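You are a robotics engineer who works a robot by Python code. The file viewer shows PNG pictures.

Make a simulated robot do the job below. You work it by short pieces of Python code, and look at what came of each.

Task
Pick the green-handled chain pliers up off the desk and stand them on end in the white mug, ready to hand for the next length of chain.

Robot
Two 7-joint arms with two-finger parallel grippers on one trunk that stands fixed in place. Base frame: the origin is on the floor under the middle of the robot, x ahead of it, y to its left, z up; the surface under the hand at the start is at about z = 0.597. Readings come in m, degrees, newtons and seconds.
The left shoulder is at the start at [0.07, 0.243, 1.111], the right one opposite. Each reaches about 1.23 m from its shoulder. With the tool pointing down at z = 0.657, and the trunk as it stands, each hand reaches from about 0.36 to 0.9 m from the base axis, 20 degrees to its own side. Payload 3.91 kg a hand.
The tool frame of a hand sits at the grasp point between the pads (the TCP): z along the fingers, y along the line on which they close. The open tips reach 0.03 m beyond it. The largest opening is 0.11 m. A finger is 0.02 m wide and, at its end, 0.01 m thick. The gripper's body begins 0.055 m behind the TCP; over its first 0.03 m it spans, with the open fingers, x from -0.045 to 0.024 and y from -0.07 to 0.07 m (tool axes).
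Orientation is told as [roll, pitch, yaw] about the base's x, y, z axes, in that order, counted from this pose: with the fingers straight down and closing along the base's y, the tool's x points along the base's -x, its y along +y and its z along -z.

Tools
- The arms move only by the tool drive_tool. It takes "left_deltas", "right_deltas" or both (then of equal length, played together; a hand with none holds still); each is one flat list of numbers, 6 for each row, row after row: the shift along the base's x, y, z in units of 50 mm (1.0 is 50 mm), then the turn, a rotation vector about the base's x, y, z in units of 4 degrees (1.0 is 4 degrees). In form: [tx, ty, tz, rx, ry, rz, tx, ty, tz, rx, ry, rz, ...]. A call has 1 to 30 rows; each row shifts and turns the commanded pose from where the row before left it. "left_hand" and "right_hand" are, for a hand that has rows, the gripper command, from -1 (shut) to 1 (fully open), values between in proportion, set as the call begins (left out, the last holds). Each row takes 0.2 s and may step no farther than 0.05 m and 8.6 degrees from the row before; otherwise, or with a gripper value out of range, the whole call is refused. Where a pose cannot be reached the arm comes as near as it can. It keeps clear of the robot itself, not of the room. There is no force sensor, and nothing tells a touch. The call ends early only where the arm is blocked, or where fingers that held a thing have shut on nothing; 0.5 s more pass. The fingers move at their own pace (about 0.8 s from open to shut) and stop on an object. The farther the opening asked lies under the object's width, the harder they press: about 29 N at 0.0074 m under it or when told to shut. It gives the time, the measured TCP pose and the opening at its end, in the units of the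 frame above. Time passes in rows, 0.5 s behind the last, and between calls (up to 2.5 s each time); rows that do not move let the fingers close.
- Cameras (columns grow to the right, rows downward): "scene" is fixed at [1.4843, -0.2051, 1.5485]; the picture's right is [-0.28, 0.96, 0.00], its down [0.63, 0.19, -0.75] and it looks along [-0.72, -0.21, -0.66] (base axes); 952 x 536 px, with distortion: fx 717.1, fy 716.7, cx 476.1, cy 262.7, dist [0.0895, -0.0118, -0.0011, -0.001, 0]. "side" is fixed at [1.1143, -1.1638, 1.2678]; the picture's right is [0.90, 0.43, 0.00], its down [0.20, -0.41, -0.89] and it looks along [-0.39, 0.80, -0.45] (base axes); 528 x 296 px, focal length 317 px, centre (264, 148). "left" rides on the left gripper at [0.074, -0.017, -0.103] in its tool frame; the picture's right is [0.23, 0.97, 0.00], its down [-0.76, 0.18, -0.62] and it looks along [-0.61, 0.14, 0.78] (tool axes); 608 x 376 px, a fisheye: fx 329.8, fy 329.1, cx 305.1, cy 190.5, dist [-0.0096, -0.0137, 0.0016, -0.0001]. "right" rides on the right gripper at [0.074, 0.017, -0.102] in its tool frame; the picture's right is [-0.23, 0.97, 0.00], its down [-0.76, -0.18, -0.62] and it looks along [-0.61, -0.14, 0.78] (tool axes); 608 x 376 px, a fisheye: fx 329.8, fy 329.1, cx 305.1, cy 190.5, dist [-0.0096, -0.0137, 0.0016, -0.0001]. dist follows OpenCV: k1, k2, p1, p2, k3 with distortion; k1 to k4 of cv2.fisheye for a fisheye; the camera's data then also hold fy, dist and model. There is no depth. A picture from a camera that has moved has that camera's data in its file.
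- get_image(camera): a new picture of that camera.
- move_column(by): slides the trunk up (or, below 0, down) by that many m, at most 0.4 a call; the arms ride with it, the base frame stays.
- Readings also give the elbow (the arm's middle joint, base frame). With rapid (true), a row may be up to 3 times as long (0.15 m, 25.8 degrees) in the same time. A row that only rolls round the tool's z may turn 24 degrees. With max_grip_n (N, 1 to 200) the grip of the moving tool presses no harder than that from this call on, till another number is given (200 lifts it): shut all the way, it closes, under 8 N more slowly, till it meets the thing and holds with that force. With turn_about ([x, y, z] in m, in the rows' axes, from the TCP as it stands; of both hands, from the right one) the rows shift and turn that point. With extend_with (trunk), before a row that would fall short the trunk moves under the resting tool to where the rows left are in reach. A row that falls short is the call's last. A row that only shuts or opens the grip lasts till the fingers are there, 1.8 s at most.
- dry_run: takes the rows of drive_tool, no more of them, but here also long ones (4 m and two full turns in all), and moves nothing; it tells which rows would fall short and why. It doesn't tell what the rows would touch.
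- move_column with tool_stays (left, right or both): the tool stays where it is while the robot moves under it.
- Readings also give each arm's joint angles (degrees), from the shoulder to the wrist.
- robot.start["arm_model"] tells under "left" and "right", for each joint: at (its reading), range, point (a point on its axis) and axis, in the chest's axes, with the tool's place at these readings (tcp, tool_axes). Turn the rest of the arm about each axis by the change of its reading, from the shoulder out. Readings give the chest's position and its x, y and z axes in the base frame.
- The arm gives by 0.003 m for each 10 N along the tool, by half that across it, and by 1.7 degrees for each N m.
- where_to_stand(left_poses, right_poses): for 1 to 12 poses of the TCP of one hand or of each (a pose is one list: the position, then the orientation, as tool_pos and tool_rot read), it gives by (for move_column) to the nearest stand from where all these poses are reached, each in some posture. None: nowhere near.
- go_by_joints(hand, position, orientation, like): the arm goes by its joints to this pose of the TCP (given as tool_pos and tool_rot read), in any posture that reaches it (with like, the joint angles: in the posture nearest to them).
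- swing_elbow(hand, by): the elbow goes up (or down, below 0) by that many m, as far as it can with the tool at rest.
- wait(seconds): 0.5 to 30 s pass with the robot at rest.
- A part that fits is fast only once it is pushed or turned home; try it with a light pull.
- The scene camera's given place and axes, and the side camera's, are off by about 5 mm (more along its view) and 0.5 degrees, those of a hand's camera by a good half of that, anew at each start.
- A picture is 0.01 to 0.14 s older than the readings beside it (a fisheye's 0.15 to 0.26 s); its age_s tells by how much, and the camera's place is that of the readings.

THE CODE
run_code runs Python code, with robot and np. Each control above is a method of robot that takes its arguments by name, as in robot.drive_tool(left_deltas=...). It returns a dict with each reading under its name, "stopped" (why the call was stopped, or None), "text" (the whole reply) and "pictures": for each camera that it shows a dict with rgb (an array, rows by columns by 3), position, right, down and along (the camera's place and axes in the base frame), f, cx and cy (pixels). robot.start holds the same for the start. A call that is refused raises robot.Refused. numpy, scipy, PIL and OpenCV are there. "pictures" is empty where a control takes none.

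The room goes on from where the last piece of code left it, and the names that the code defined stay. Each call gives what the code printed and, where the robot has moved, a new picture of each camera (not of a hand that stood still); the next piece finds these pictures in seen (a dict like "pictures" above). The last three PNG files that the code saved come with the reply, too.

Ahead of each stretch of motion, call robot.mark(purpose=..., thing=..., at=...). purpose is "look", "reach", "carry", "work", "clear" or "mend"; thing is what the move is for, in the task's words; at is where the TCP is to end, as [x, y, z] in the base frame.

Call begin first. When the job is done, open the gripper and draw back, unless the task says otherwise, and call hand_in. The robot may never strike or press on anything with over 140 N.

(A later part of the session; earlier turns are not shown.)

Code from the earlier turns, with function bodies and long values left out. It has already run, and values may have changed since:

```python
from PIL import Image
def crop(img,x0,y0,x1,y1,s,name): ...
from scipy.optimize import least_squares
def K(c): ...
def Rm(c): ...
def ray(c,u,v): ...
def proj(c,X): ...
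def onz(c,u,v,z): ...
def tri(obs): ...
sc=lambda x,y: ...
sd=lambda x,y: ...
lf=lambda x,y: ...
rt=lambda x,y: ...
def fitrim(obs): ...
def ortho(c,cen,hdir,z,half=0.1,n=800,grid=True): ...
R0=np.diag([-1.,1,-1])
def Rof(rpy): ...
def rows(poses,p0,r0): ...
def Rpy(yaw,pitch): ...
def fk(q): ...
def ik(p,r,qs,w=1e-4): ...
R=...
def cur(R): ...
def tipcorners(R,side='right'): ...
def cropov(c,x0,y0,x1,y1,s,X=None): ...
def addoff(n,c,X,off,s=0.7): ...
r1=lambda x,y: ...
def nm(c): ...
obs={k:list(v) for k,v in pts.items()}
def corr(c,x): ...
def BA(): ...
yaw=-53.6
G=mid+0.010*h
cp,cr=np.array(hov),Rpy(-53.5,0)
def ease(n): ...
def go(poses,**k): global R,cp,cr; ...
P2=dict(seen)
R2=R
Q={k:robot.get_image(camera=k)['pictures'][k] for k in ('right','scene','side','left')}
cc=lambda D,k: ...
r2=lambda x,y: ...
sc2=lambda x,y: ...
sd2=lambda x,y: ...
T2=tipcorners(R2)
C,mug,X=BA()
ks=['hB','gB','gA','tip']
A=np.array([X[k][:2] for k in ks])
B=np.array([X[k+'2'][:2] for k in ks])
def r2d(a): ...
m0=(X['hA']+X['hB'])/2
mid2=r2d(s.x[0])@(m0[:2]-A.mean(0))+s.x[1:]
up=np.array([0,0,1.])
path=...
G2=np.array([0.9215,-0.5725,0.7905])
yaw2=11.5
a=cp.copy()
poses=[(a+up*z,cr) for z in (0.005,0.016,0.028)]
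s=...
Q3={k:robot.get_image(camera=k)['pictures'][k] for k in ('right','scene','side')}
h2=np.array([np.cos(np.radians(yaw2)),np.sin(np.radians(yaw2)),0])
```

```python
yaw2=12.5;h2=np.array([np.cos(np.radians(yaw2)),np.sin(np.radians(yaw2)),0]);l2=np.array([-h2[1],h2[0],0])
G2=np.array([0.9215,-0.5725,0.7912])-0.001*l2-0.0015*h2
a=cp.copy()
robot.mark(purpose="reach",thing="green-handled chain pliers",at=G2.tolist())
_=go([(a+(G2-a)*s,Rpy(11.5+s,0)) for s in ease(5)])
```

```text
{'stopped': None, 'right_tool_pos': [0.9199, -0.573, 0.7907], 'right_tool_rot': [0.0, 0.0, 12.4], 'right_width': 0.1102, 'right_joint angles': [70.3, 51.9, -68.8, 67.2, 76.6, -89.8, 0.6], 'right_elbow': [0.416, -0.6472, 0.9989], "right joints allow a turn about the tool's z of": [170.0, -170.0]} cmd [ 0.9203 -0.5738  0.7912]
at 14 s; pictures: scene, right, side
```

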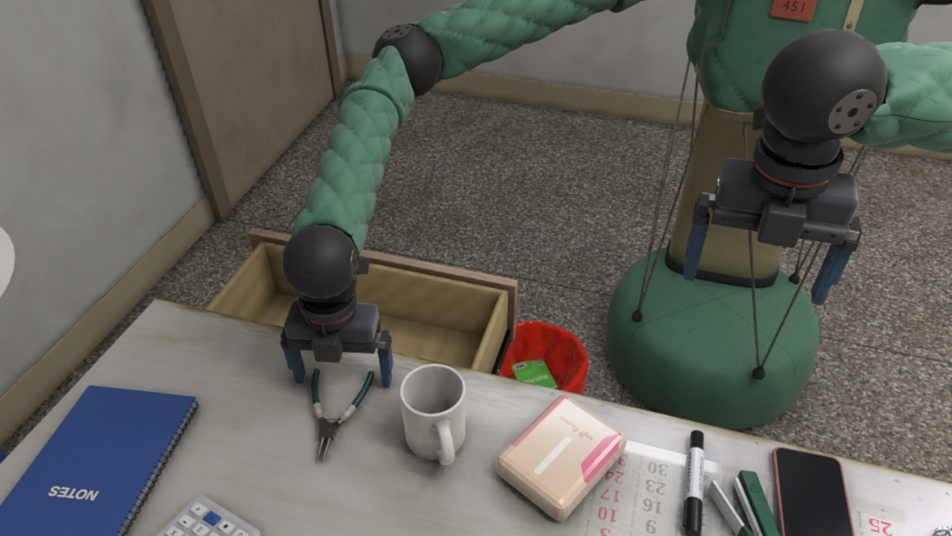

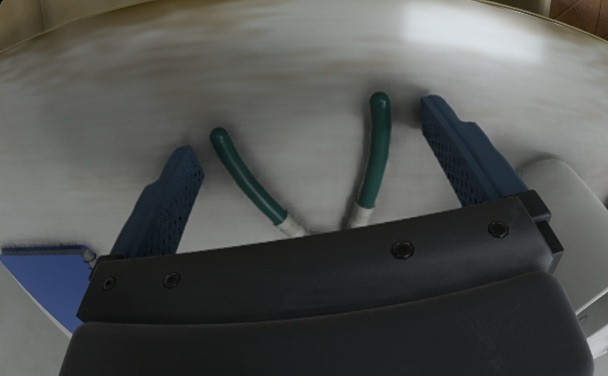

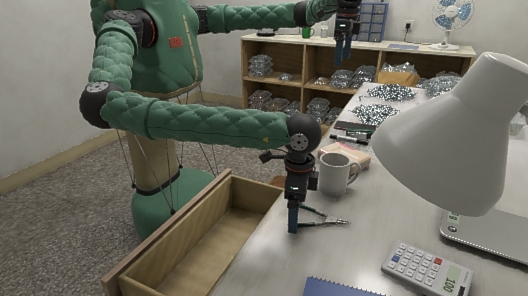

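```python
_=go([(cp,cr)],right_hand=-1)
Q4={k:robot.get_image(camera=k)['pictures'][k] for k in ('right','scene','side')};R4=R
Image.fromarray(cropov(cc(Q4,'right'),170,50,470,260,4)).save('a.png')
Image.fromarray(np.hstack([cropov(cc(Q4,'scene'),285,345,400,470,6),cropov(cc(Q4,'side'),260,130,380,255,6)])).save('b.png')
```

```text
{'stopped': None, 'right_tool_pos': [0.9202, -0.5732, 0.7909], 'right_tool_rot': [-0.1, 0.3, 12.4], 'right_width': 0.0728, 'right_joint angles': [70.4, 51.8, -68.9, 67.1, 76.3, -90.0, 0.6], 'right_elbow': [0.4125, -0.646, 1.0013], "right joints allow a turn about the tool's z of": [170.0, -170.0]} cmd [ 0.9203 -0.5738  0.7912]
at 15 s; pictures: scene, right, side, a.png, b.png
```

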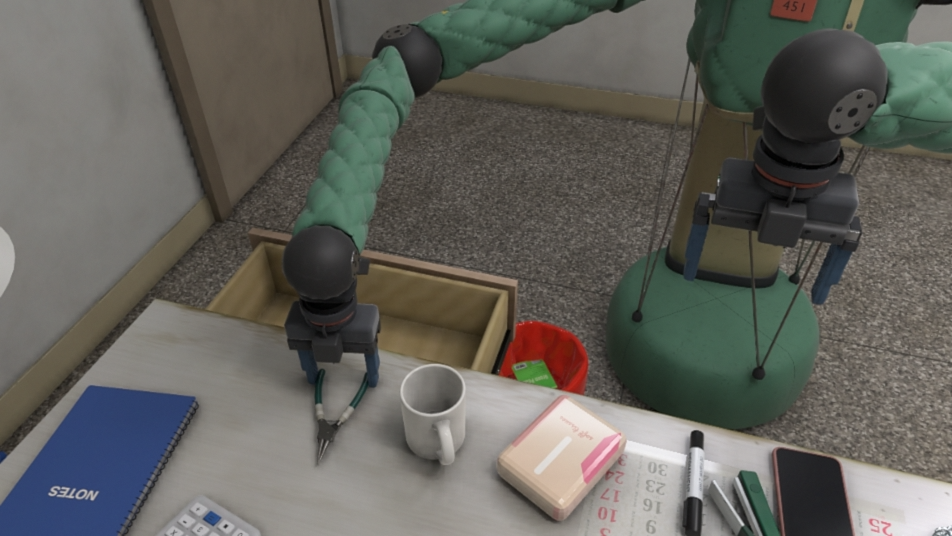

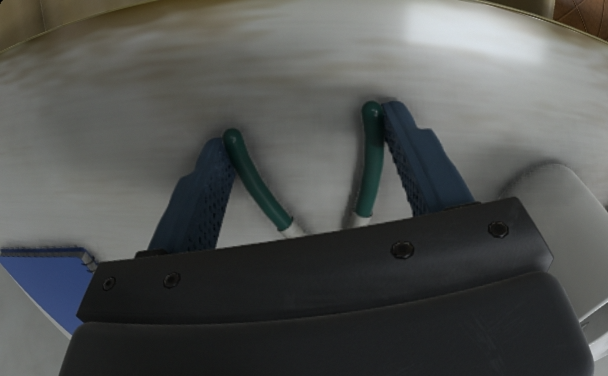

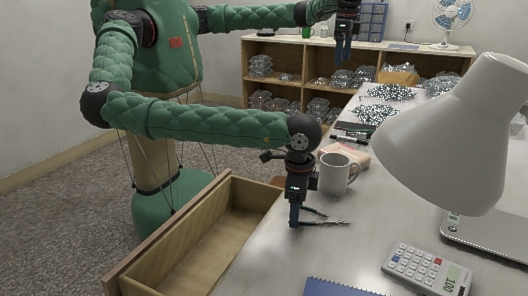

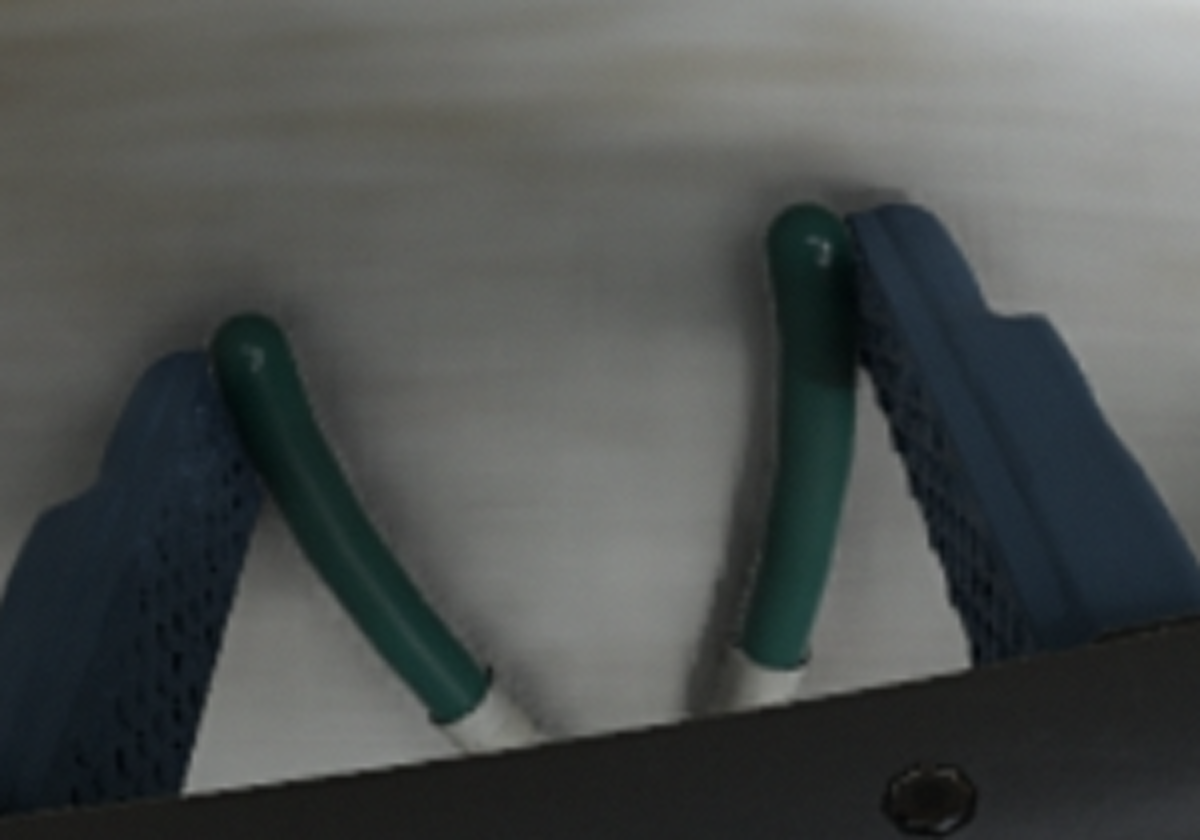

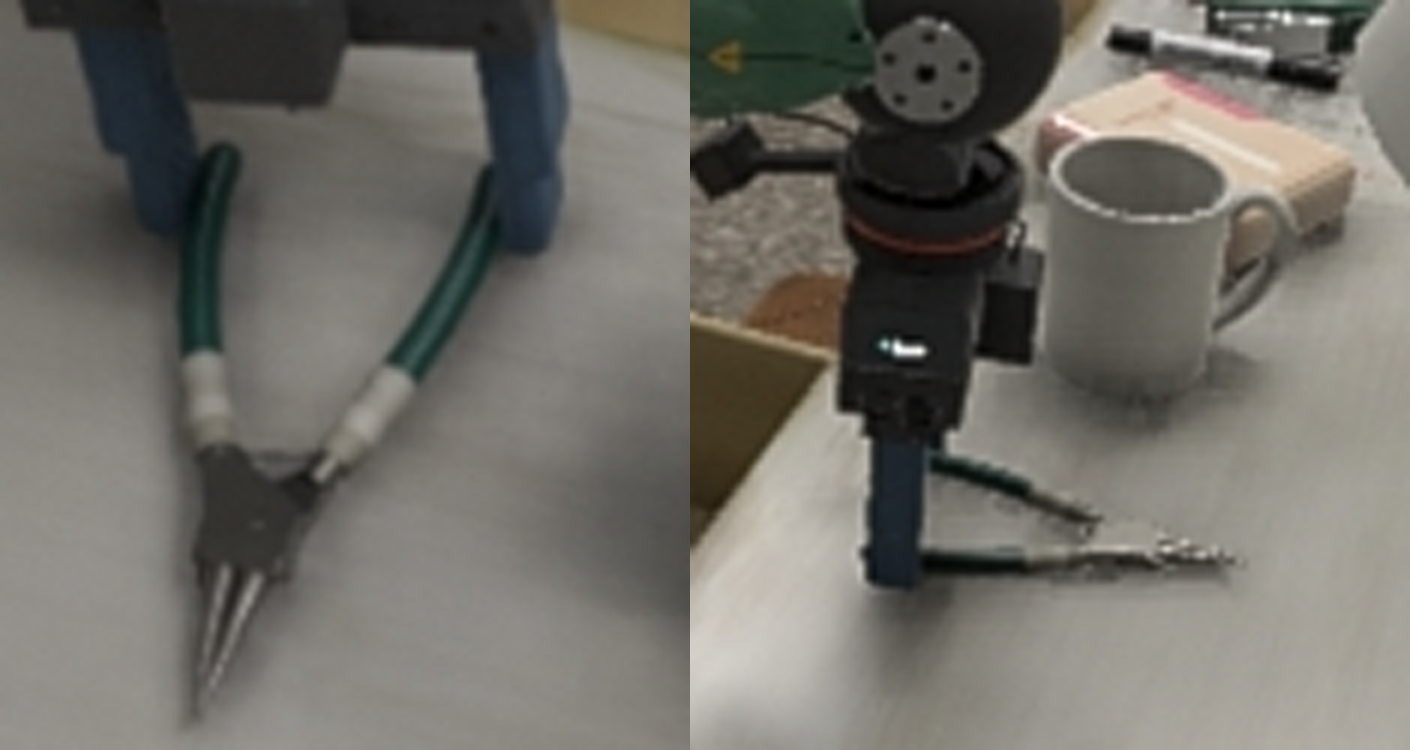

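```python
tipT=np.array([-0.136,0,0.025])
def W(p,r,v): return p+r.as_matrix()@R0@v
a=cp.copy();B1=np.array([0.915,-0.565,0.885])
poses=[]
for s in ease(9):
    poses.append((a+(B1-a)*np.array([s*s,s*s,s]),Rpy(12.5-32.5*s*s,12*s)))
print([W(p,r,tipT)[2].round(3) for p,r in poses])
robot.mark(purpose="carry",thing="green-handled chain pliers",at=B1.tolist())
_=go(poses)
Q5={k:robot.get_image(camera=k)['pictures'][k] for k in ('right','scene','side')};R5=R
tp=W(*cur(R),tipT)
Image.fromarray(cropov(cc(Q5,'right'),170,50,470,260,4)).save('a.png')
Image.fromarray(np.hstack([cropov(cc(Q5,'scene'),240,295,385,420,6,tp),cropov(cc(Q5,'side'),260,120,380,245,6,tp)])).save('b.png')
```

```text
[np.float64(0.768), np.float64(0.774), np.float64(0.783), np.float64(0.794), np.float64(0.805), np.float64(0.815), np.float64(0.824), np.float64(0.83), np.float64(0.832)]
{'stopped': None, 'right_tool_pos': [0.9148, -0.566, 0.8864], 'right_tool_rot': [-0.1, 12.2, -20.0], 'right_width': 0.0728, 'right_joint angles': [76.4, 48.8, -66.8, 61.6, 81.8, -106.8, 31.4], 'right_elbow': [0.4439, -0.6274, 1.0311], "right joints allow a turn about the tool's z of": [140.0, -200.0]} cmd [ 0.915 -0.565  0.885]
at 17 s; pictures: scene, right, side, a.png, b.png
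```

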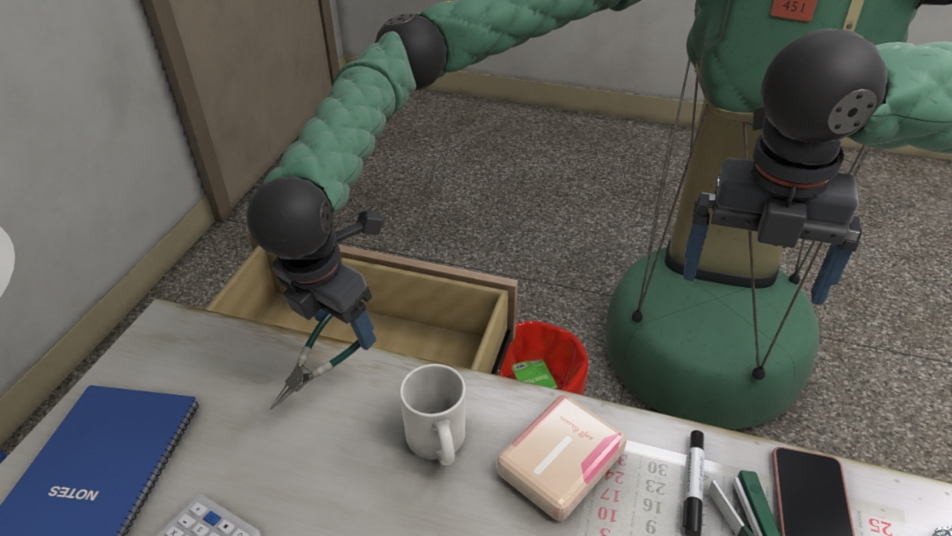

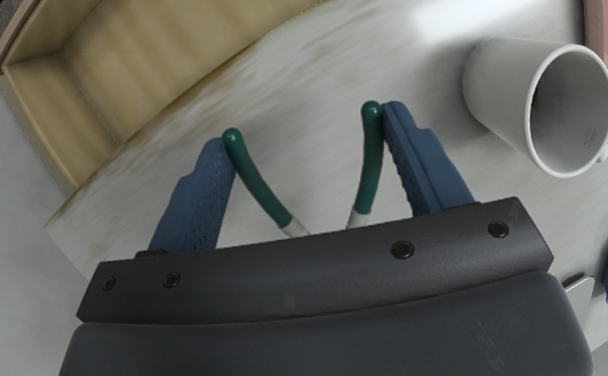

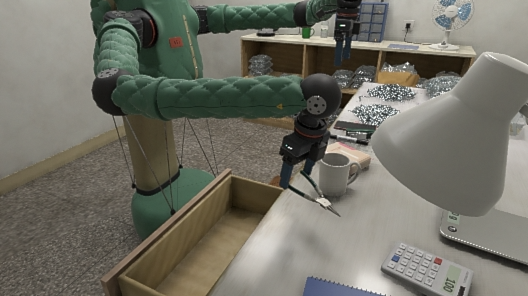

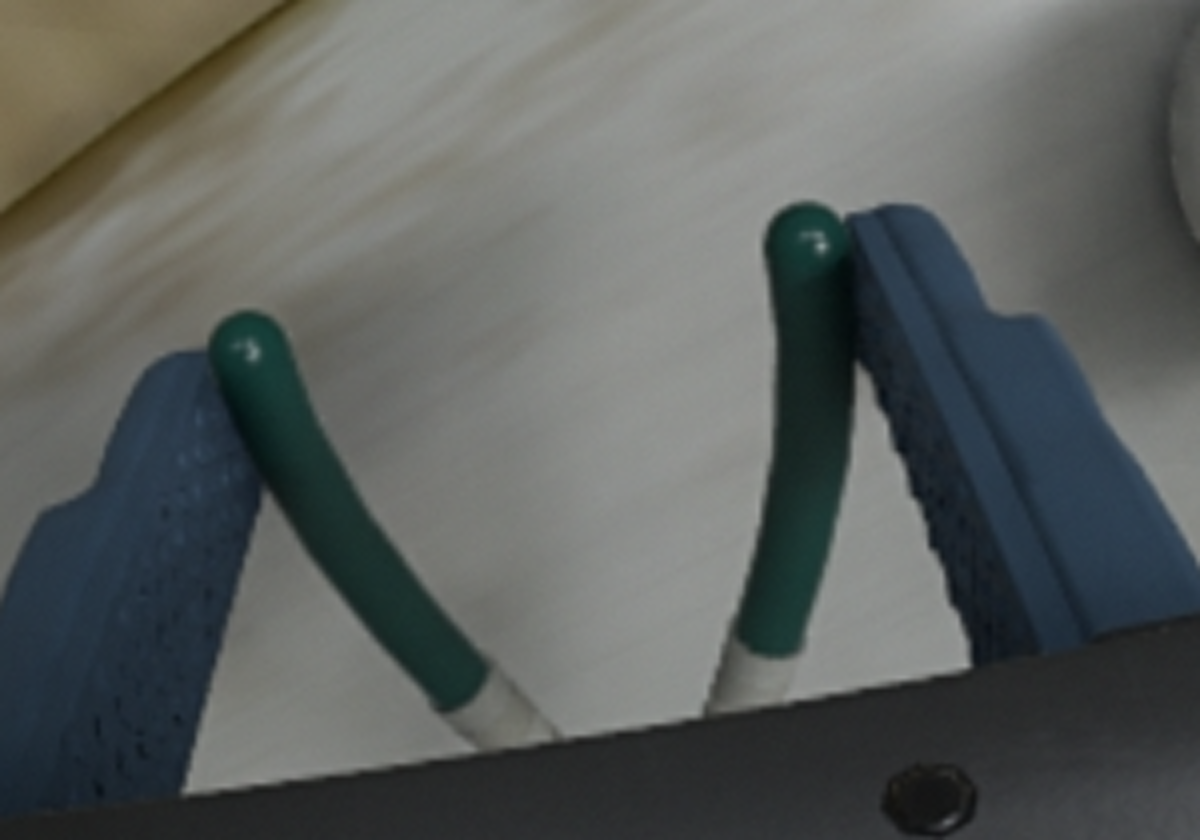

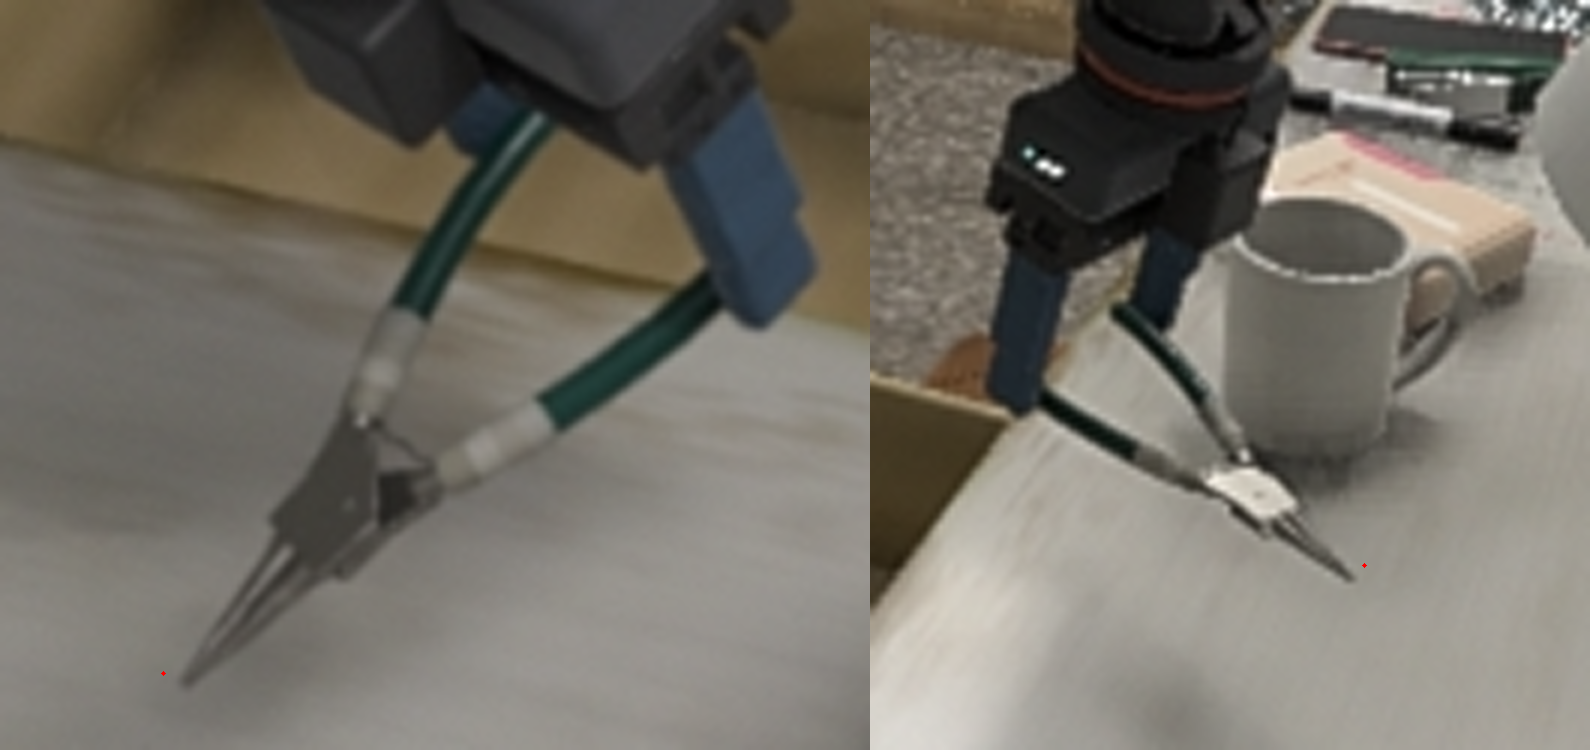

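```python
Xt,e=tri([(cc(Q5,'scene'),240+183/6-.5,295+686/6-.5),(cc(Q5,'side'),260+(1353-870)/6-.5,120+580/6-.5)])
p,r=cur(R);tipT=(r.as_matrix()@R0).T@(Xt-p);print('tip in tool',tipT,e)
YF,PF=-105,80
rF=Rpy(YF,PF);H=np.array([mug[0],mug[1],0.877])-rF.as_matrix()@R0@tipT;print(H)
a=cp.copy();poses=[]
for s in ease(22):
    sy=1-(1-s)**1.3; sp=s**1.5; sz=1-(1-s)**1.5
    poses.append((a+(H-a)*np.array([s**2.5,s**1.5,sz]),Rpy(-20+(YF+20)*sy,12+(PF-12)*sp)))
q=np.array(R['right_joint angles'])
for p,r in poses[::2]:
    q,e=ik(p,r,q);print(p,'tip',W(p,r,tipT),'wrist',W(p,r,[0,0,-.19]),q.round(0))
rw=rows(poses,cp,cr);print(np.linalg.norm(np.reshape(rw,(-1,6))[:,3:],axis=1).max()*4)
t=robot.dry_run(right_deltas=rw)['text'];print(t)
if t.startswith('every') and max(W(p,r,[0,0,-.19])[0] for p,r in poses)<1.0:
    robot.mark(purpose="carry",thing="green-handled chain pliers",at=H.tolist())
    _=go(poses)
    Q6={k:robot.get_image(camera=k)['pictures'][k] for k in ('right','scene','side','left')};R6=R
    tp=W(*cur(R),tipT);th=np.linspace(0,2*np.pi,16,endpoint=False)
    ring=np.c_[mug[0]+mug[3]*np.cos(th),mug[1]+mug[3]*np.sin(th),0*th+mug[2]];ov=np.vstack([tp,ring])
    Image.fromarray(np.hstack([cropov(cc(Q6,'scene'),370,270,490,470,5,ov),cropov(cc(Q6,'side'),280,30,390,230,5,ov),cropov(cc(Q6,'left'),0,10,120,210,5,ov)])).save('b.png')
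```

```text
tip in tool [-0.1343 -0.0005  0.0338] [0.0001 0.0001]
[ 0.966  -0.4306  1.0151]
[ 0.915  -0.5649  0.8862] tip [ 1.0311 -0.6093  0.8251] wrist [ 0.9521 -0.5789  1.072 ] [  76.   47.  -67.   58.   81. -106.   30.]
[ 0.915  -0.5635  0.8948] tip [ 1.0262 -0.6173  0.8321] wrist [ 0.9529 -0.5816  1.0801] [  77.   47.  -67.   58.   82. -107.   35.]
[ 0.9153 -0.5586  0.9098] tip [ 1.0148 -0.627   0.8419] wrist [ 0.9566 -0.5867  1.0931] [  77.   47.  -65.   56.   85. -109.   44.]
[ 0.9164 -0.5493  0.9288] tip [ 0.9966 -0.6314  0.8512] wrist [ 0.9619 -0.5955  1.1074] [  77.   46.  -63.   54.   89. -111.   55.]
[ 0.9191 -0.5354  0.9493] tip [ 0.9741 -0.624   0.8582] wrist [ 0.9649 -0.6084  1.1186] [  77.   45.  -60.   52.   95. -112.   68.]
[ 0.924  -0.5175  0.9691] tip [ 0.9532 -0.6013  0.8628] wrist [ 0.9614 -0.6229  1.1228] [  76.   45.  -56.   51.  103. -111.   82.]
[ 0.9314 -0.497   0.9864] tip [ 0.9403 -0.5646  0.8659] wrist [ 0.9504 -0.6333  1.1175] [  73.   45.  -51.   53.  111. -105.   95.]
[ 0.9408 -0.4758  0.9999] tip [ 0.9389 -0.5204  0.8688] wrist [ 0.9359 -0.6353  1.1031] [ 69.  46. -45.  57. 119. -96. 104.]
[ 0.9509 -0.4562  1.0089] tip [ 0.947  -0.4772  0.8721] wrist [ 0.9238 -0.6291  1.0831] [ 65.  46. -41.  60. 124. -86. 109.]
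[ 0.9598 -0.4407  1.0137] tip [ 0.9587 -0.4429  0.8752] wrist [ 0.9178 -0.6193  1.0632] [ 61.  45. -37.  62. 128. -79. 110.]
[ 0.9653 -0.4318  1.0151] tip [ 0.9669 -0.4235  0.8768] wrist [ 0.9173 -0.6123  1.0501] [ 59.  44. -35.  63. 130. -76. 109.]
7.832131721352276
every row is in reach
{'stopped': None, 'right_tool_pos': [0.9658, -0.4296, 1.0153], 'right_tool_rot': [-0.8, 80.0, -105.7], 'right_width': 0.0728, 'right_joint angles': [59.3, 46.3, -36.6, 66.0, 131.7, -74.2, 110.1], 'right_elbow': [0.4234, -0.6189, 0.9377], "right joints allow a turn about the tool's z of": [70.0, -290.0]} cmd [ 0.966  -0.4306  1.0151]
at 22 s; pictures: scene, right, side, b.png
```

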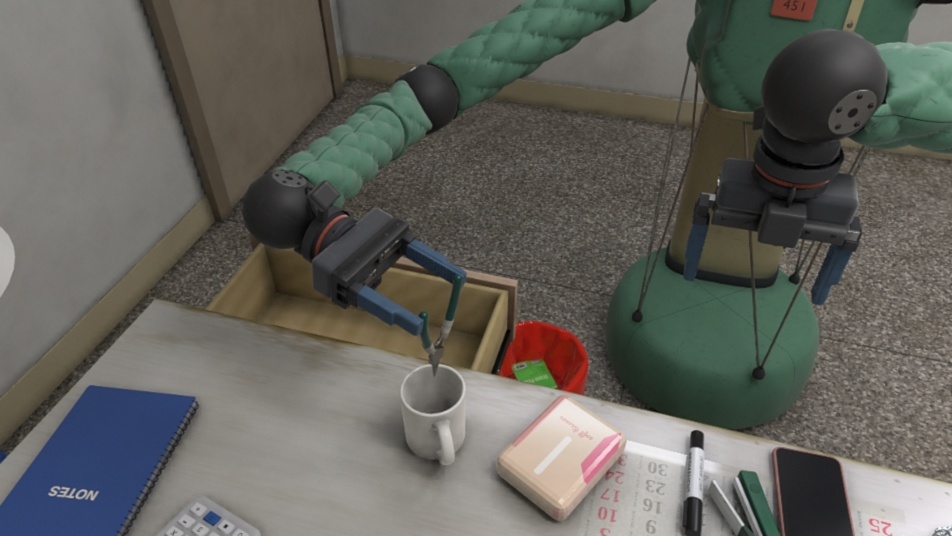

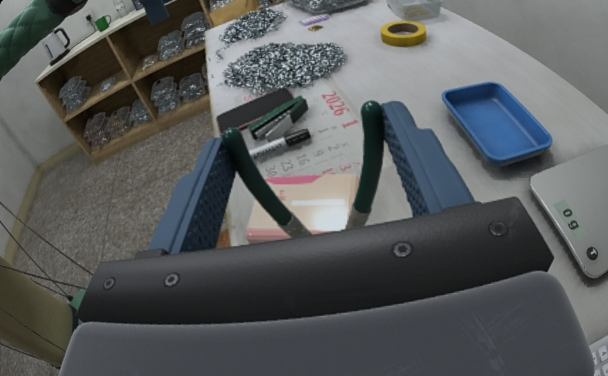

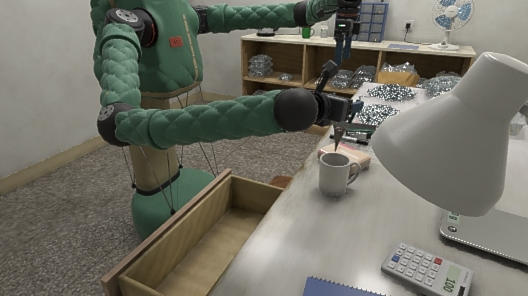

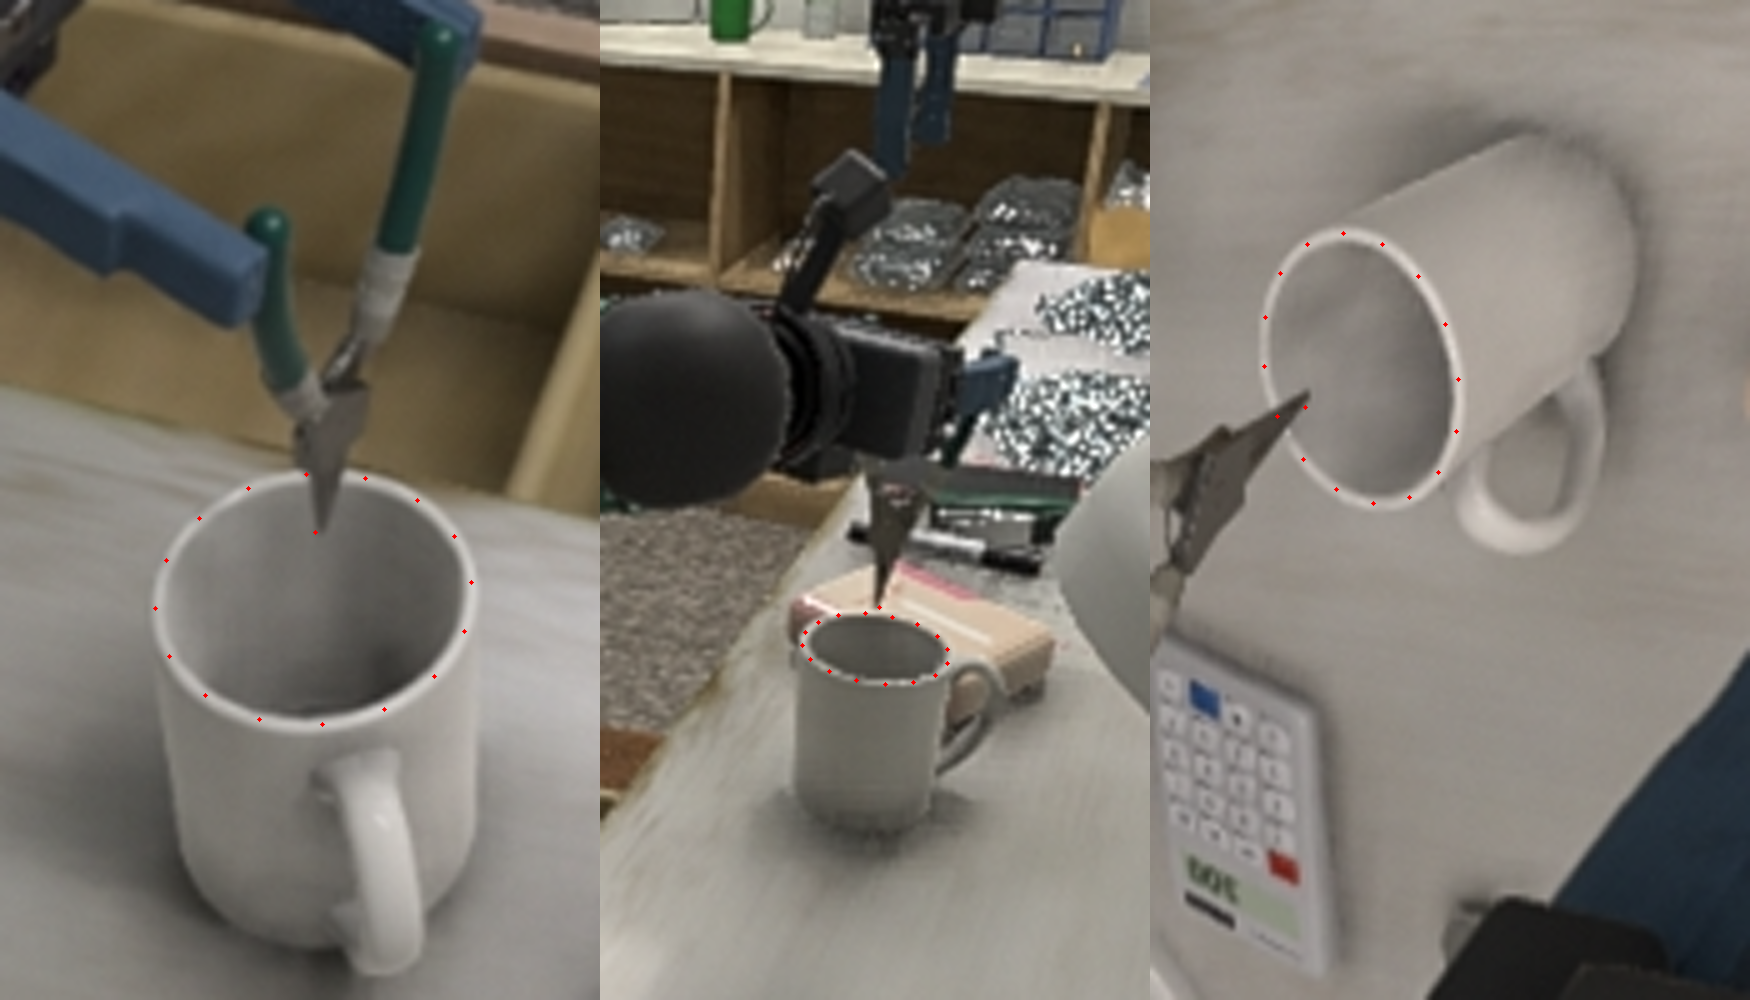

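```python
Xt,e=tri([(cc(Q6,'scene'),370+323/5-.5,270+534/5-.5),(cc(Q6,'side'),280+(877-600)/5-.5,30+607/5-.5),(cc(Q6,'left'),(1310-1150)/5-.5,10+391/5-.5)])
p,r=cur(R);tipT=(r.as_matrix()@R0).T@(Xt-p);print(Xt,'tip in tool',tipT,e)
ims=[robot.get_image(camera='scene')['pictures']['scene']['rgb'].astype(float) for i in range(6)]
m=np.mean(ims,0);c=cc(Q6,'scene');c['rgb']=np.clip(m*1.6,0,255).astype(np.uint8)
ov=np.array([[mug[0]+.036*np.cos(t),mug[1]+.036*np.sin(t),z] for z in(0.76,0.77,0.78) for t in np.radians(np.arange(140,270,10))])
Image.fromarray(cropov(c,395,355,475,470,9,ov)).save('a.png')
```

```text
[ 0.9652 -0.4184  0.8757] tip in tool [-0.1357 -0.0031  0.0347] [0.0009 0.0012 0.0015]
at 22 s; pictures: a.png
```

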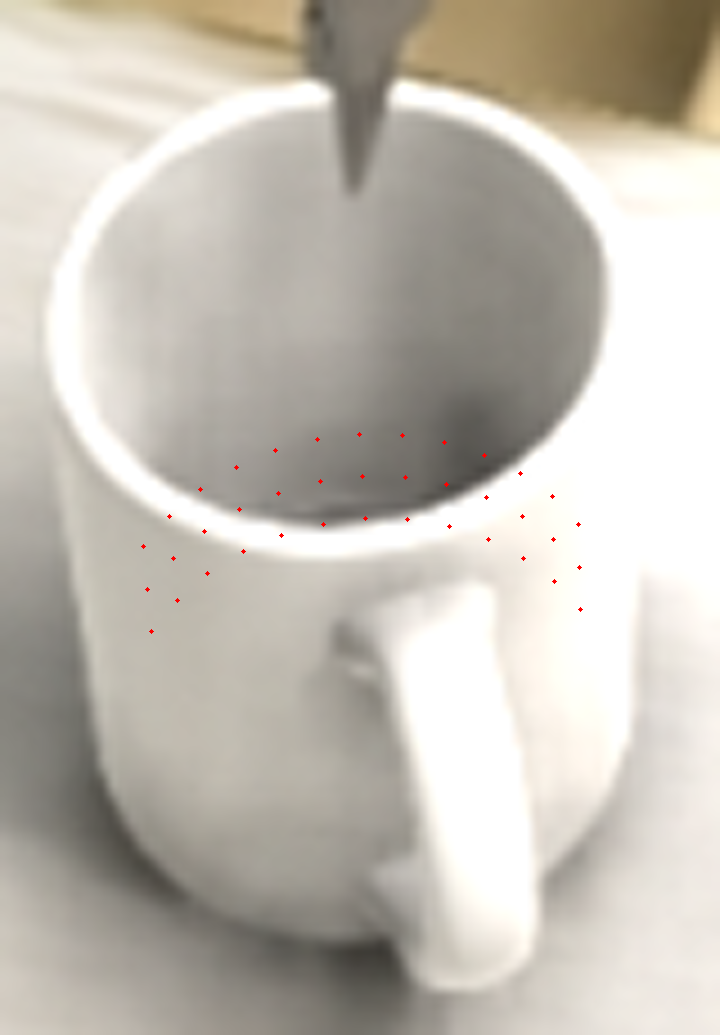

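```python
rF=Rpy(YF,77.5);M=rF.as_matrix()@R0
F=np.array([mug[0],mug[1],0.7675])-M@(tipT*np.array([1,0.35,1]));print(F)
a=cp.copy();n=14;t=np.arange(1,n+1)/n;ss=1-(1-ease(n))**1.3
poses=[(a+(F-a)*s,Rpy(YF,80-2.5*s)) for s in ss]
print(robot.dry_run(right_deltas=rows(poses,cp,cr))['text'])
robot.mark(purpose="carry",thing="green-handled chain pliers",at=F.tolist())
_=go(poses)
def look():
    Q={k:robot.get_image(camera=k)['pictures'][k] for k in ('right','scene','side','left')}
    Image.fromarray(np.hstack([cropov(cc(Q,'scene'),385,320,485,470,6),cropov(cc(Q,'side'),290,70,380,220,6),cropov(cc(Q,'left'),0,10,110,160,6)])).save('b.png')
    Image.fromarray(cropov(cc(Q,'right'),170,50,470,260,4)).save('a.png');return Q
Q7=look()
```

```text
[ 0.968  -0.4255  0.9075]
every row is in reach
{'stopped': None, 'right_tool_pos': [0.9686, -0.4262, 0.9074], 'right_tool_rot': [-0.3, 77.5, -105.0], 'right_width': 0.0728, 'right_joint angles': [54.4, 44.8, -37.9, 63.3, 130.4, -73.6, 103.2], 'right_elbow': [0.4116, -0.6091, 0.9023], "right joints allow a turn about the tool's z of": [80.0, -280.0]} cmd [ 0.968  -0.4255  0.9075]
at 25 s; pictures: scene, right, side, b.png, a.png
```

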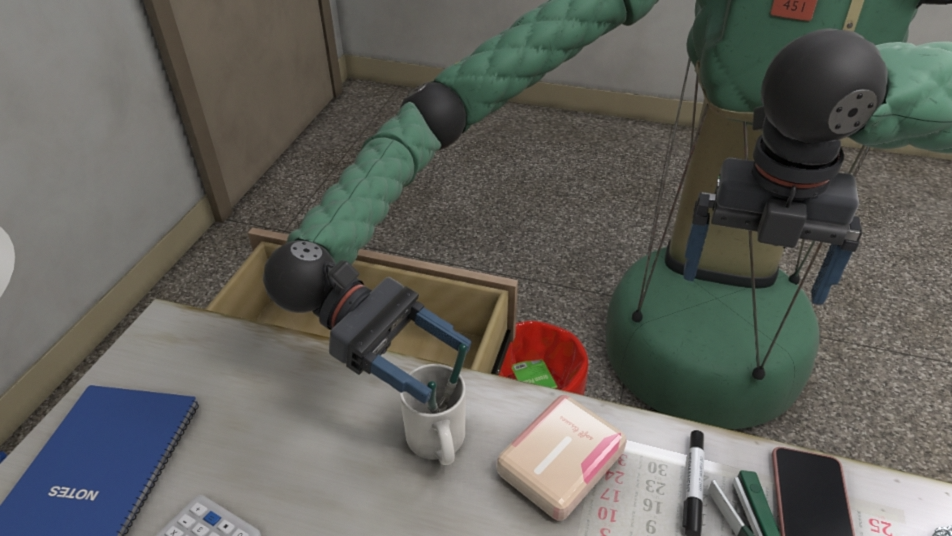

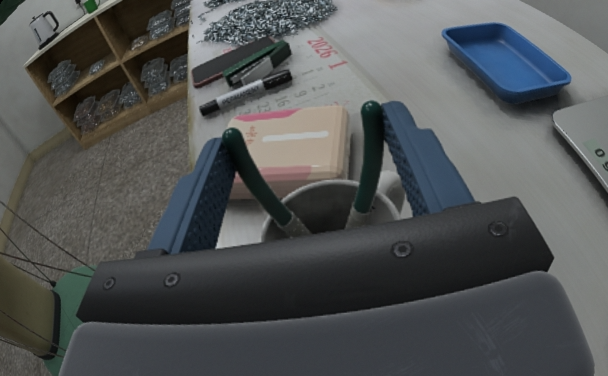

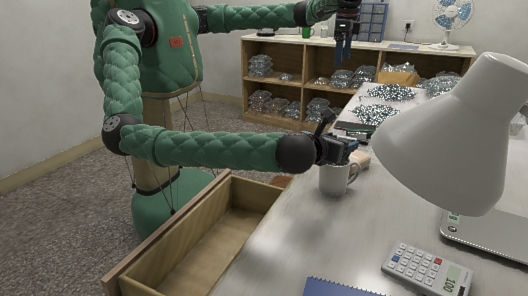

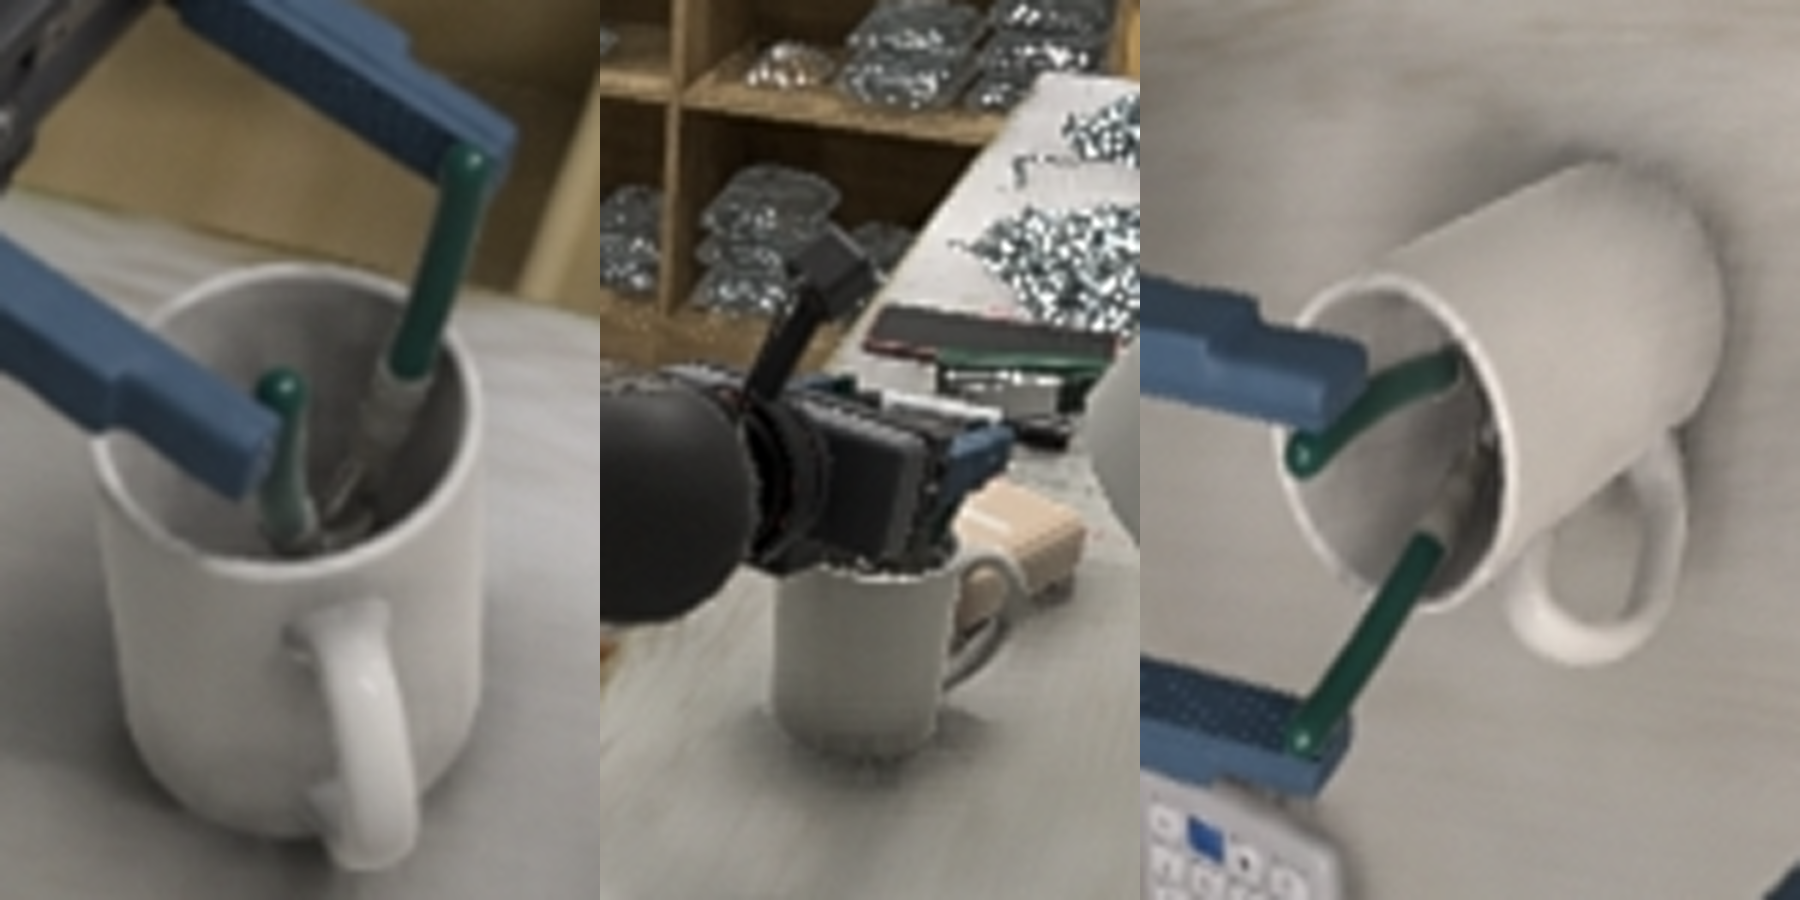

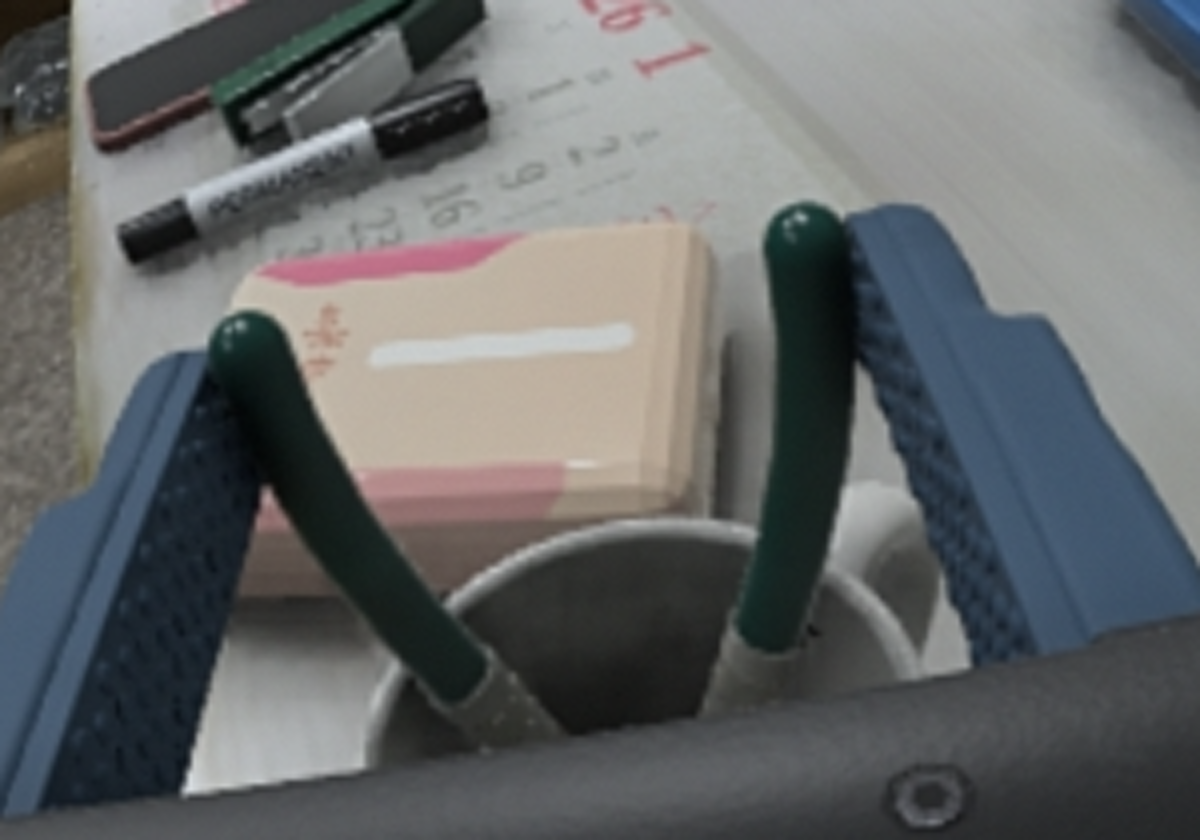

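```python
F2=cp-0.0025*up
robot.mark(purpose="carry",thing="green-handled chain pliers",at=F2.tolist())
_=go([(F2,cr)])
back=-(M[:,2]*np.array([1,1,0]));back/=np.linalg.norm(back)
E=F2+0.085*back+0.10*up+np.array([-0.03,0,0])
robot.mark(purpose="clear",thing="green-handled chain pliers",at=E.tolist())
_=go([(cp,cr)],right_hand=1)
Q8=look()
```

```text
{'stopped': None, 'right_tool_pos': [0.9679, -0.4265, 0.9055], 'right_tool_rot': [-0.3, 77.5, -105.0], 'right_width': 0.0728, 'right_joint angles': [54.3, 44.7, -37.9, 63.2, 130.4, -73.6, 103.0], 'right_elbow': [0.4083, -0.6061, 0.9002], "right joints allow a turn about the tool's z of": [80.0, -280.0]} cmd [ 0.968  -0.4255  0.905 ]
{'stopped': None, 'right_tool_pos': [0.9674, -0.426, 0.9045], 'right_tool_rot': [-0.4, 77.6, -105.2], 'right_width': 0.1099, 'right_joint angles': [54.2, 44.7, -37.8, 63.2, 130.4, -73.6, 103.0], 'right_elbow': [0.4114, -0.607, 0.9024], "right joints allow a turn about the tool's z of": [80.0, -280.0]} cmd [ 0.968  -0.4255  0.905 ]
at 26 s; pictures: scene, right, side, b.png, a.png
```

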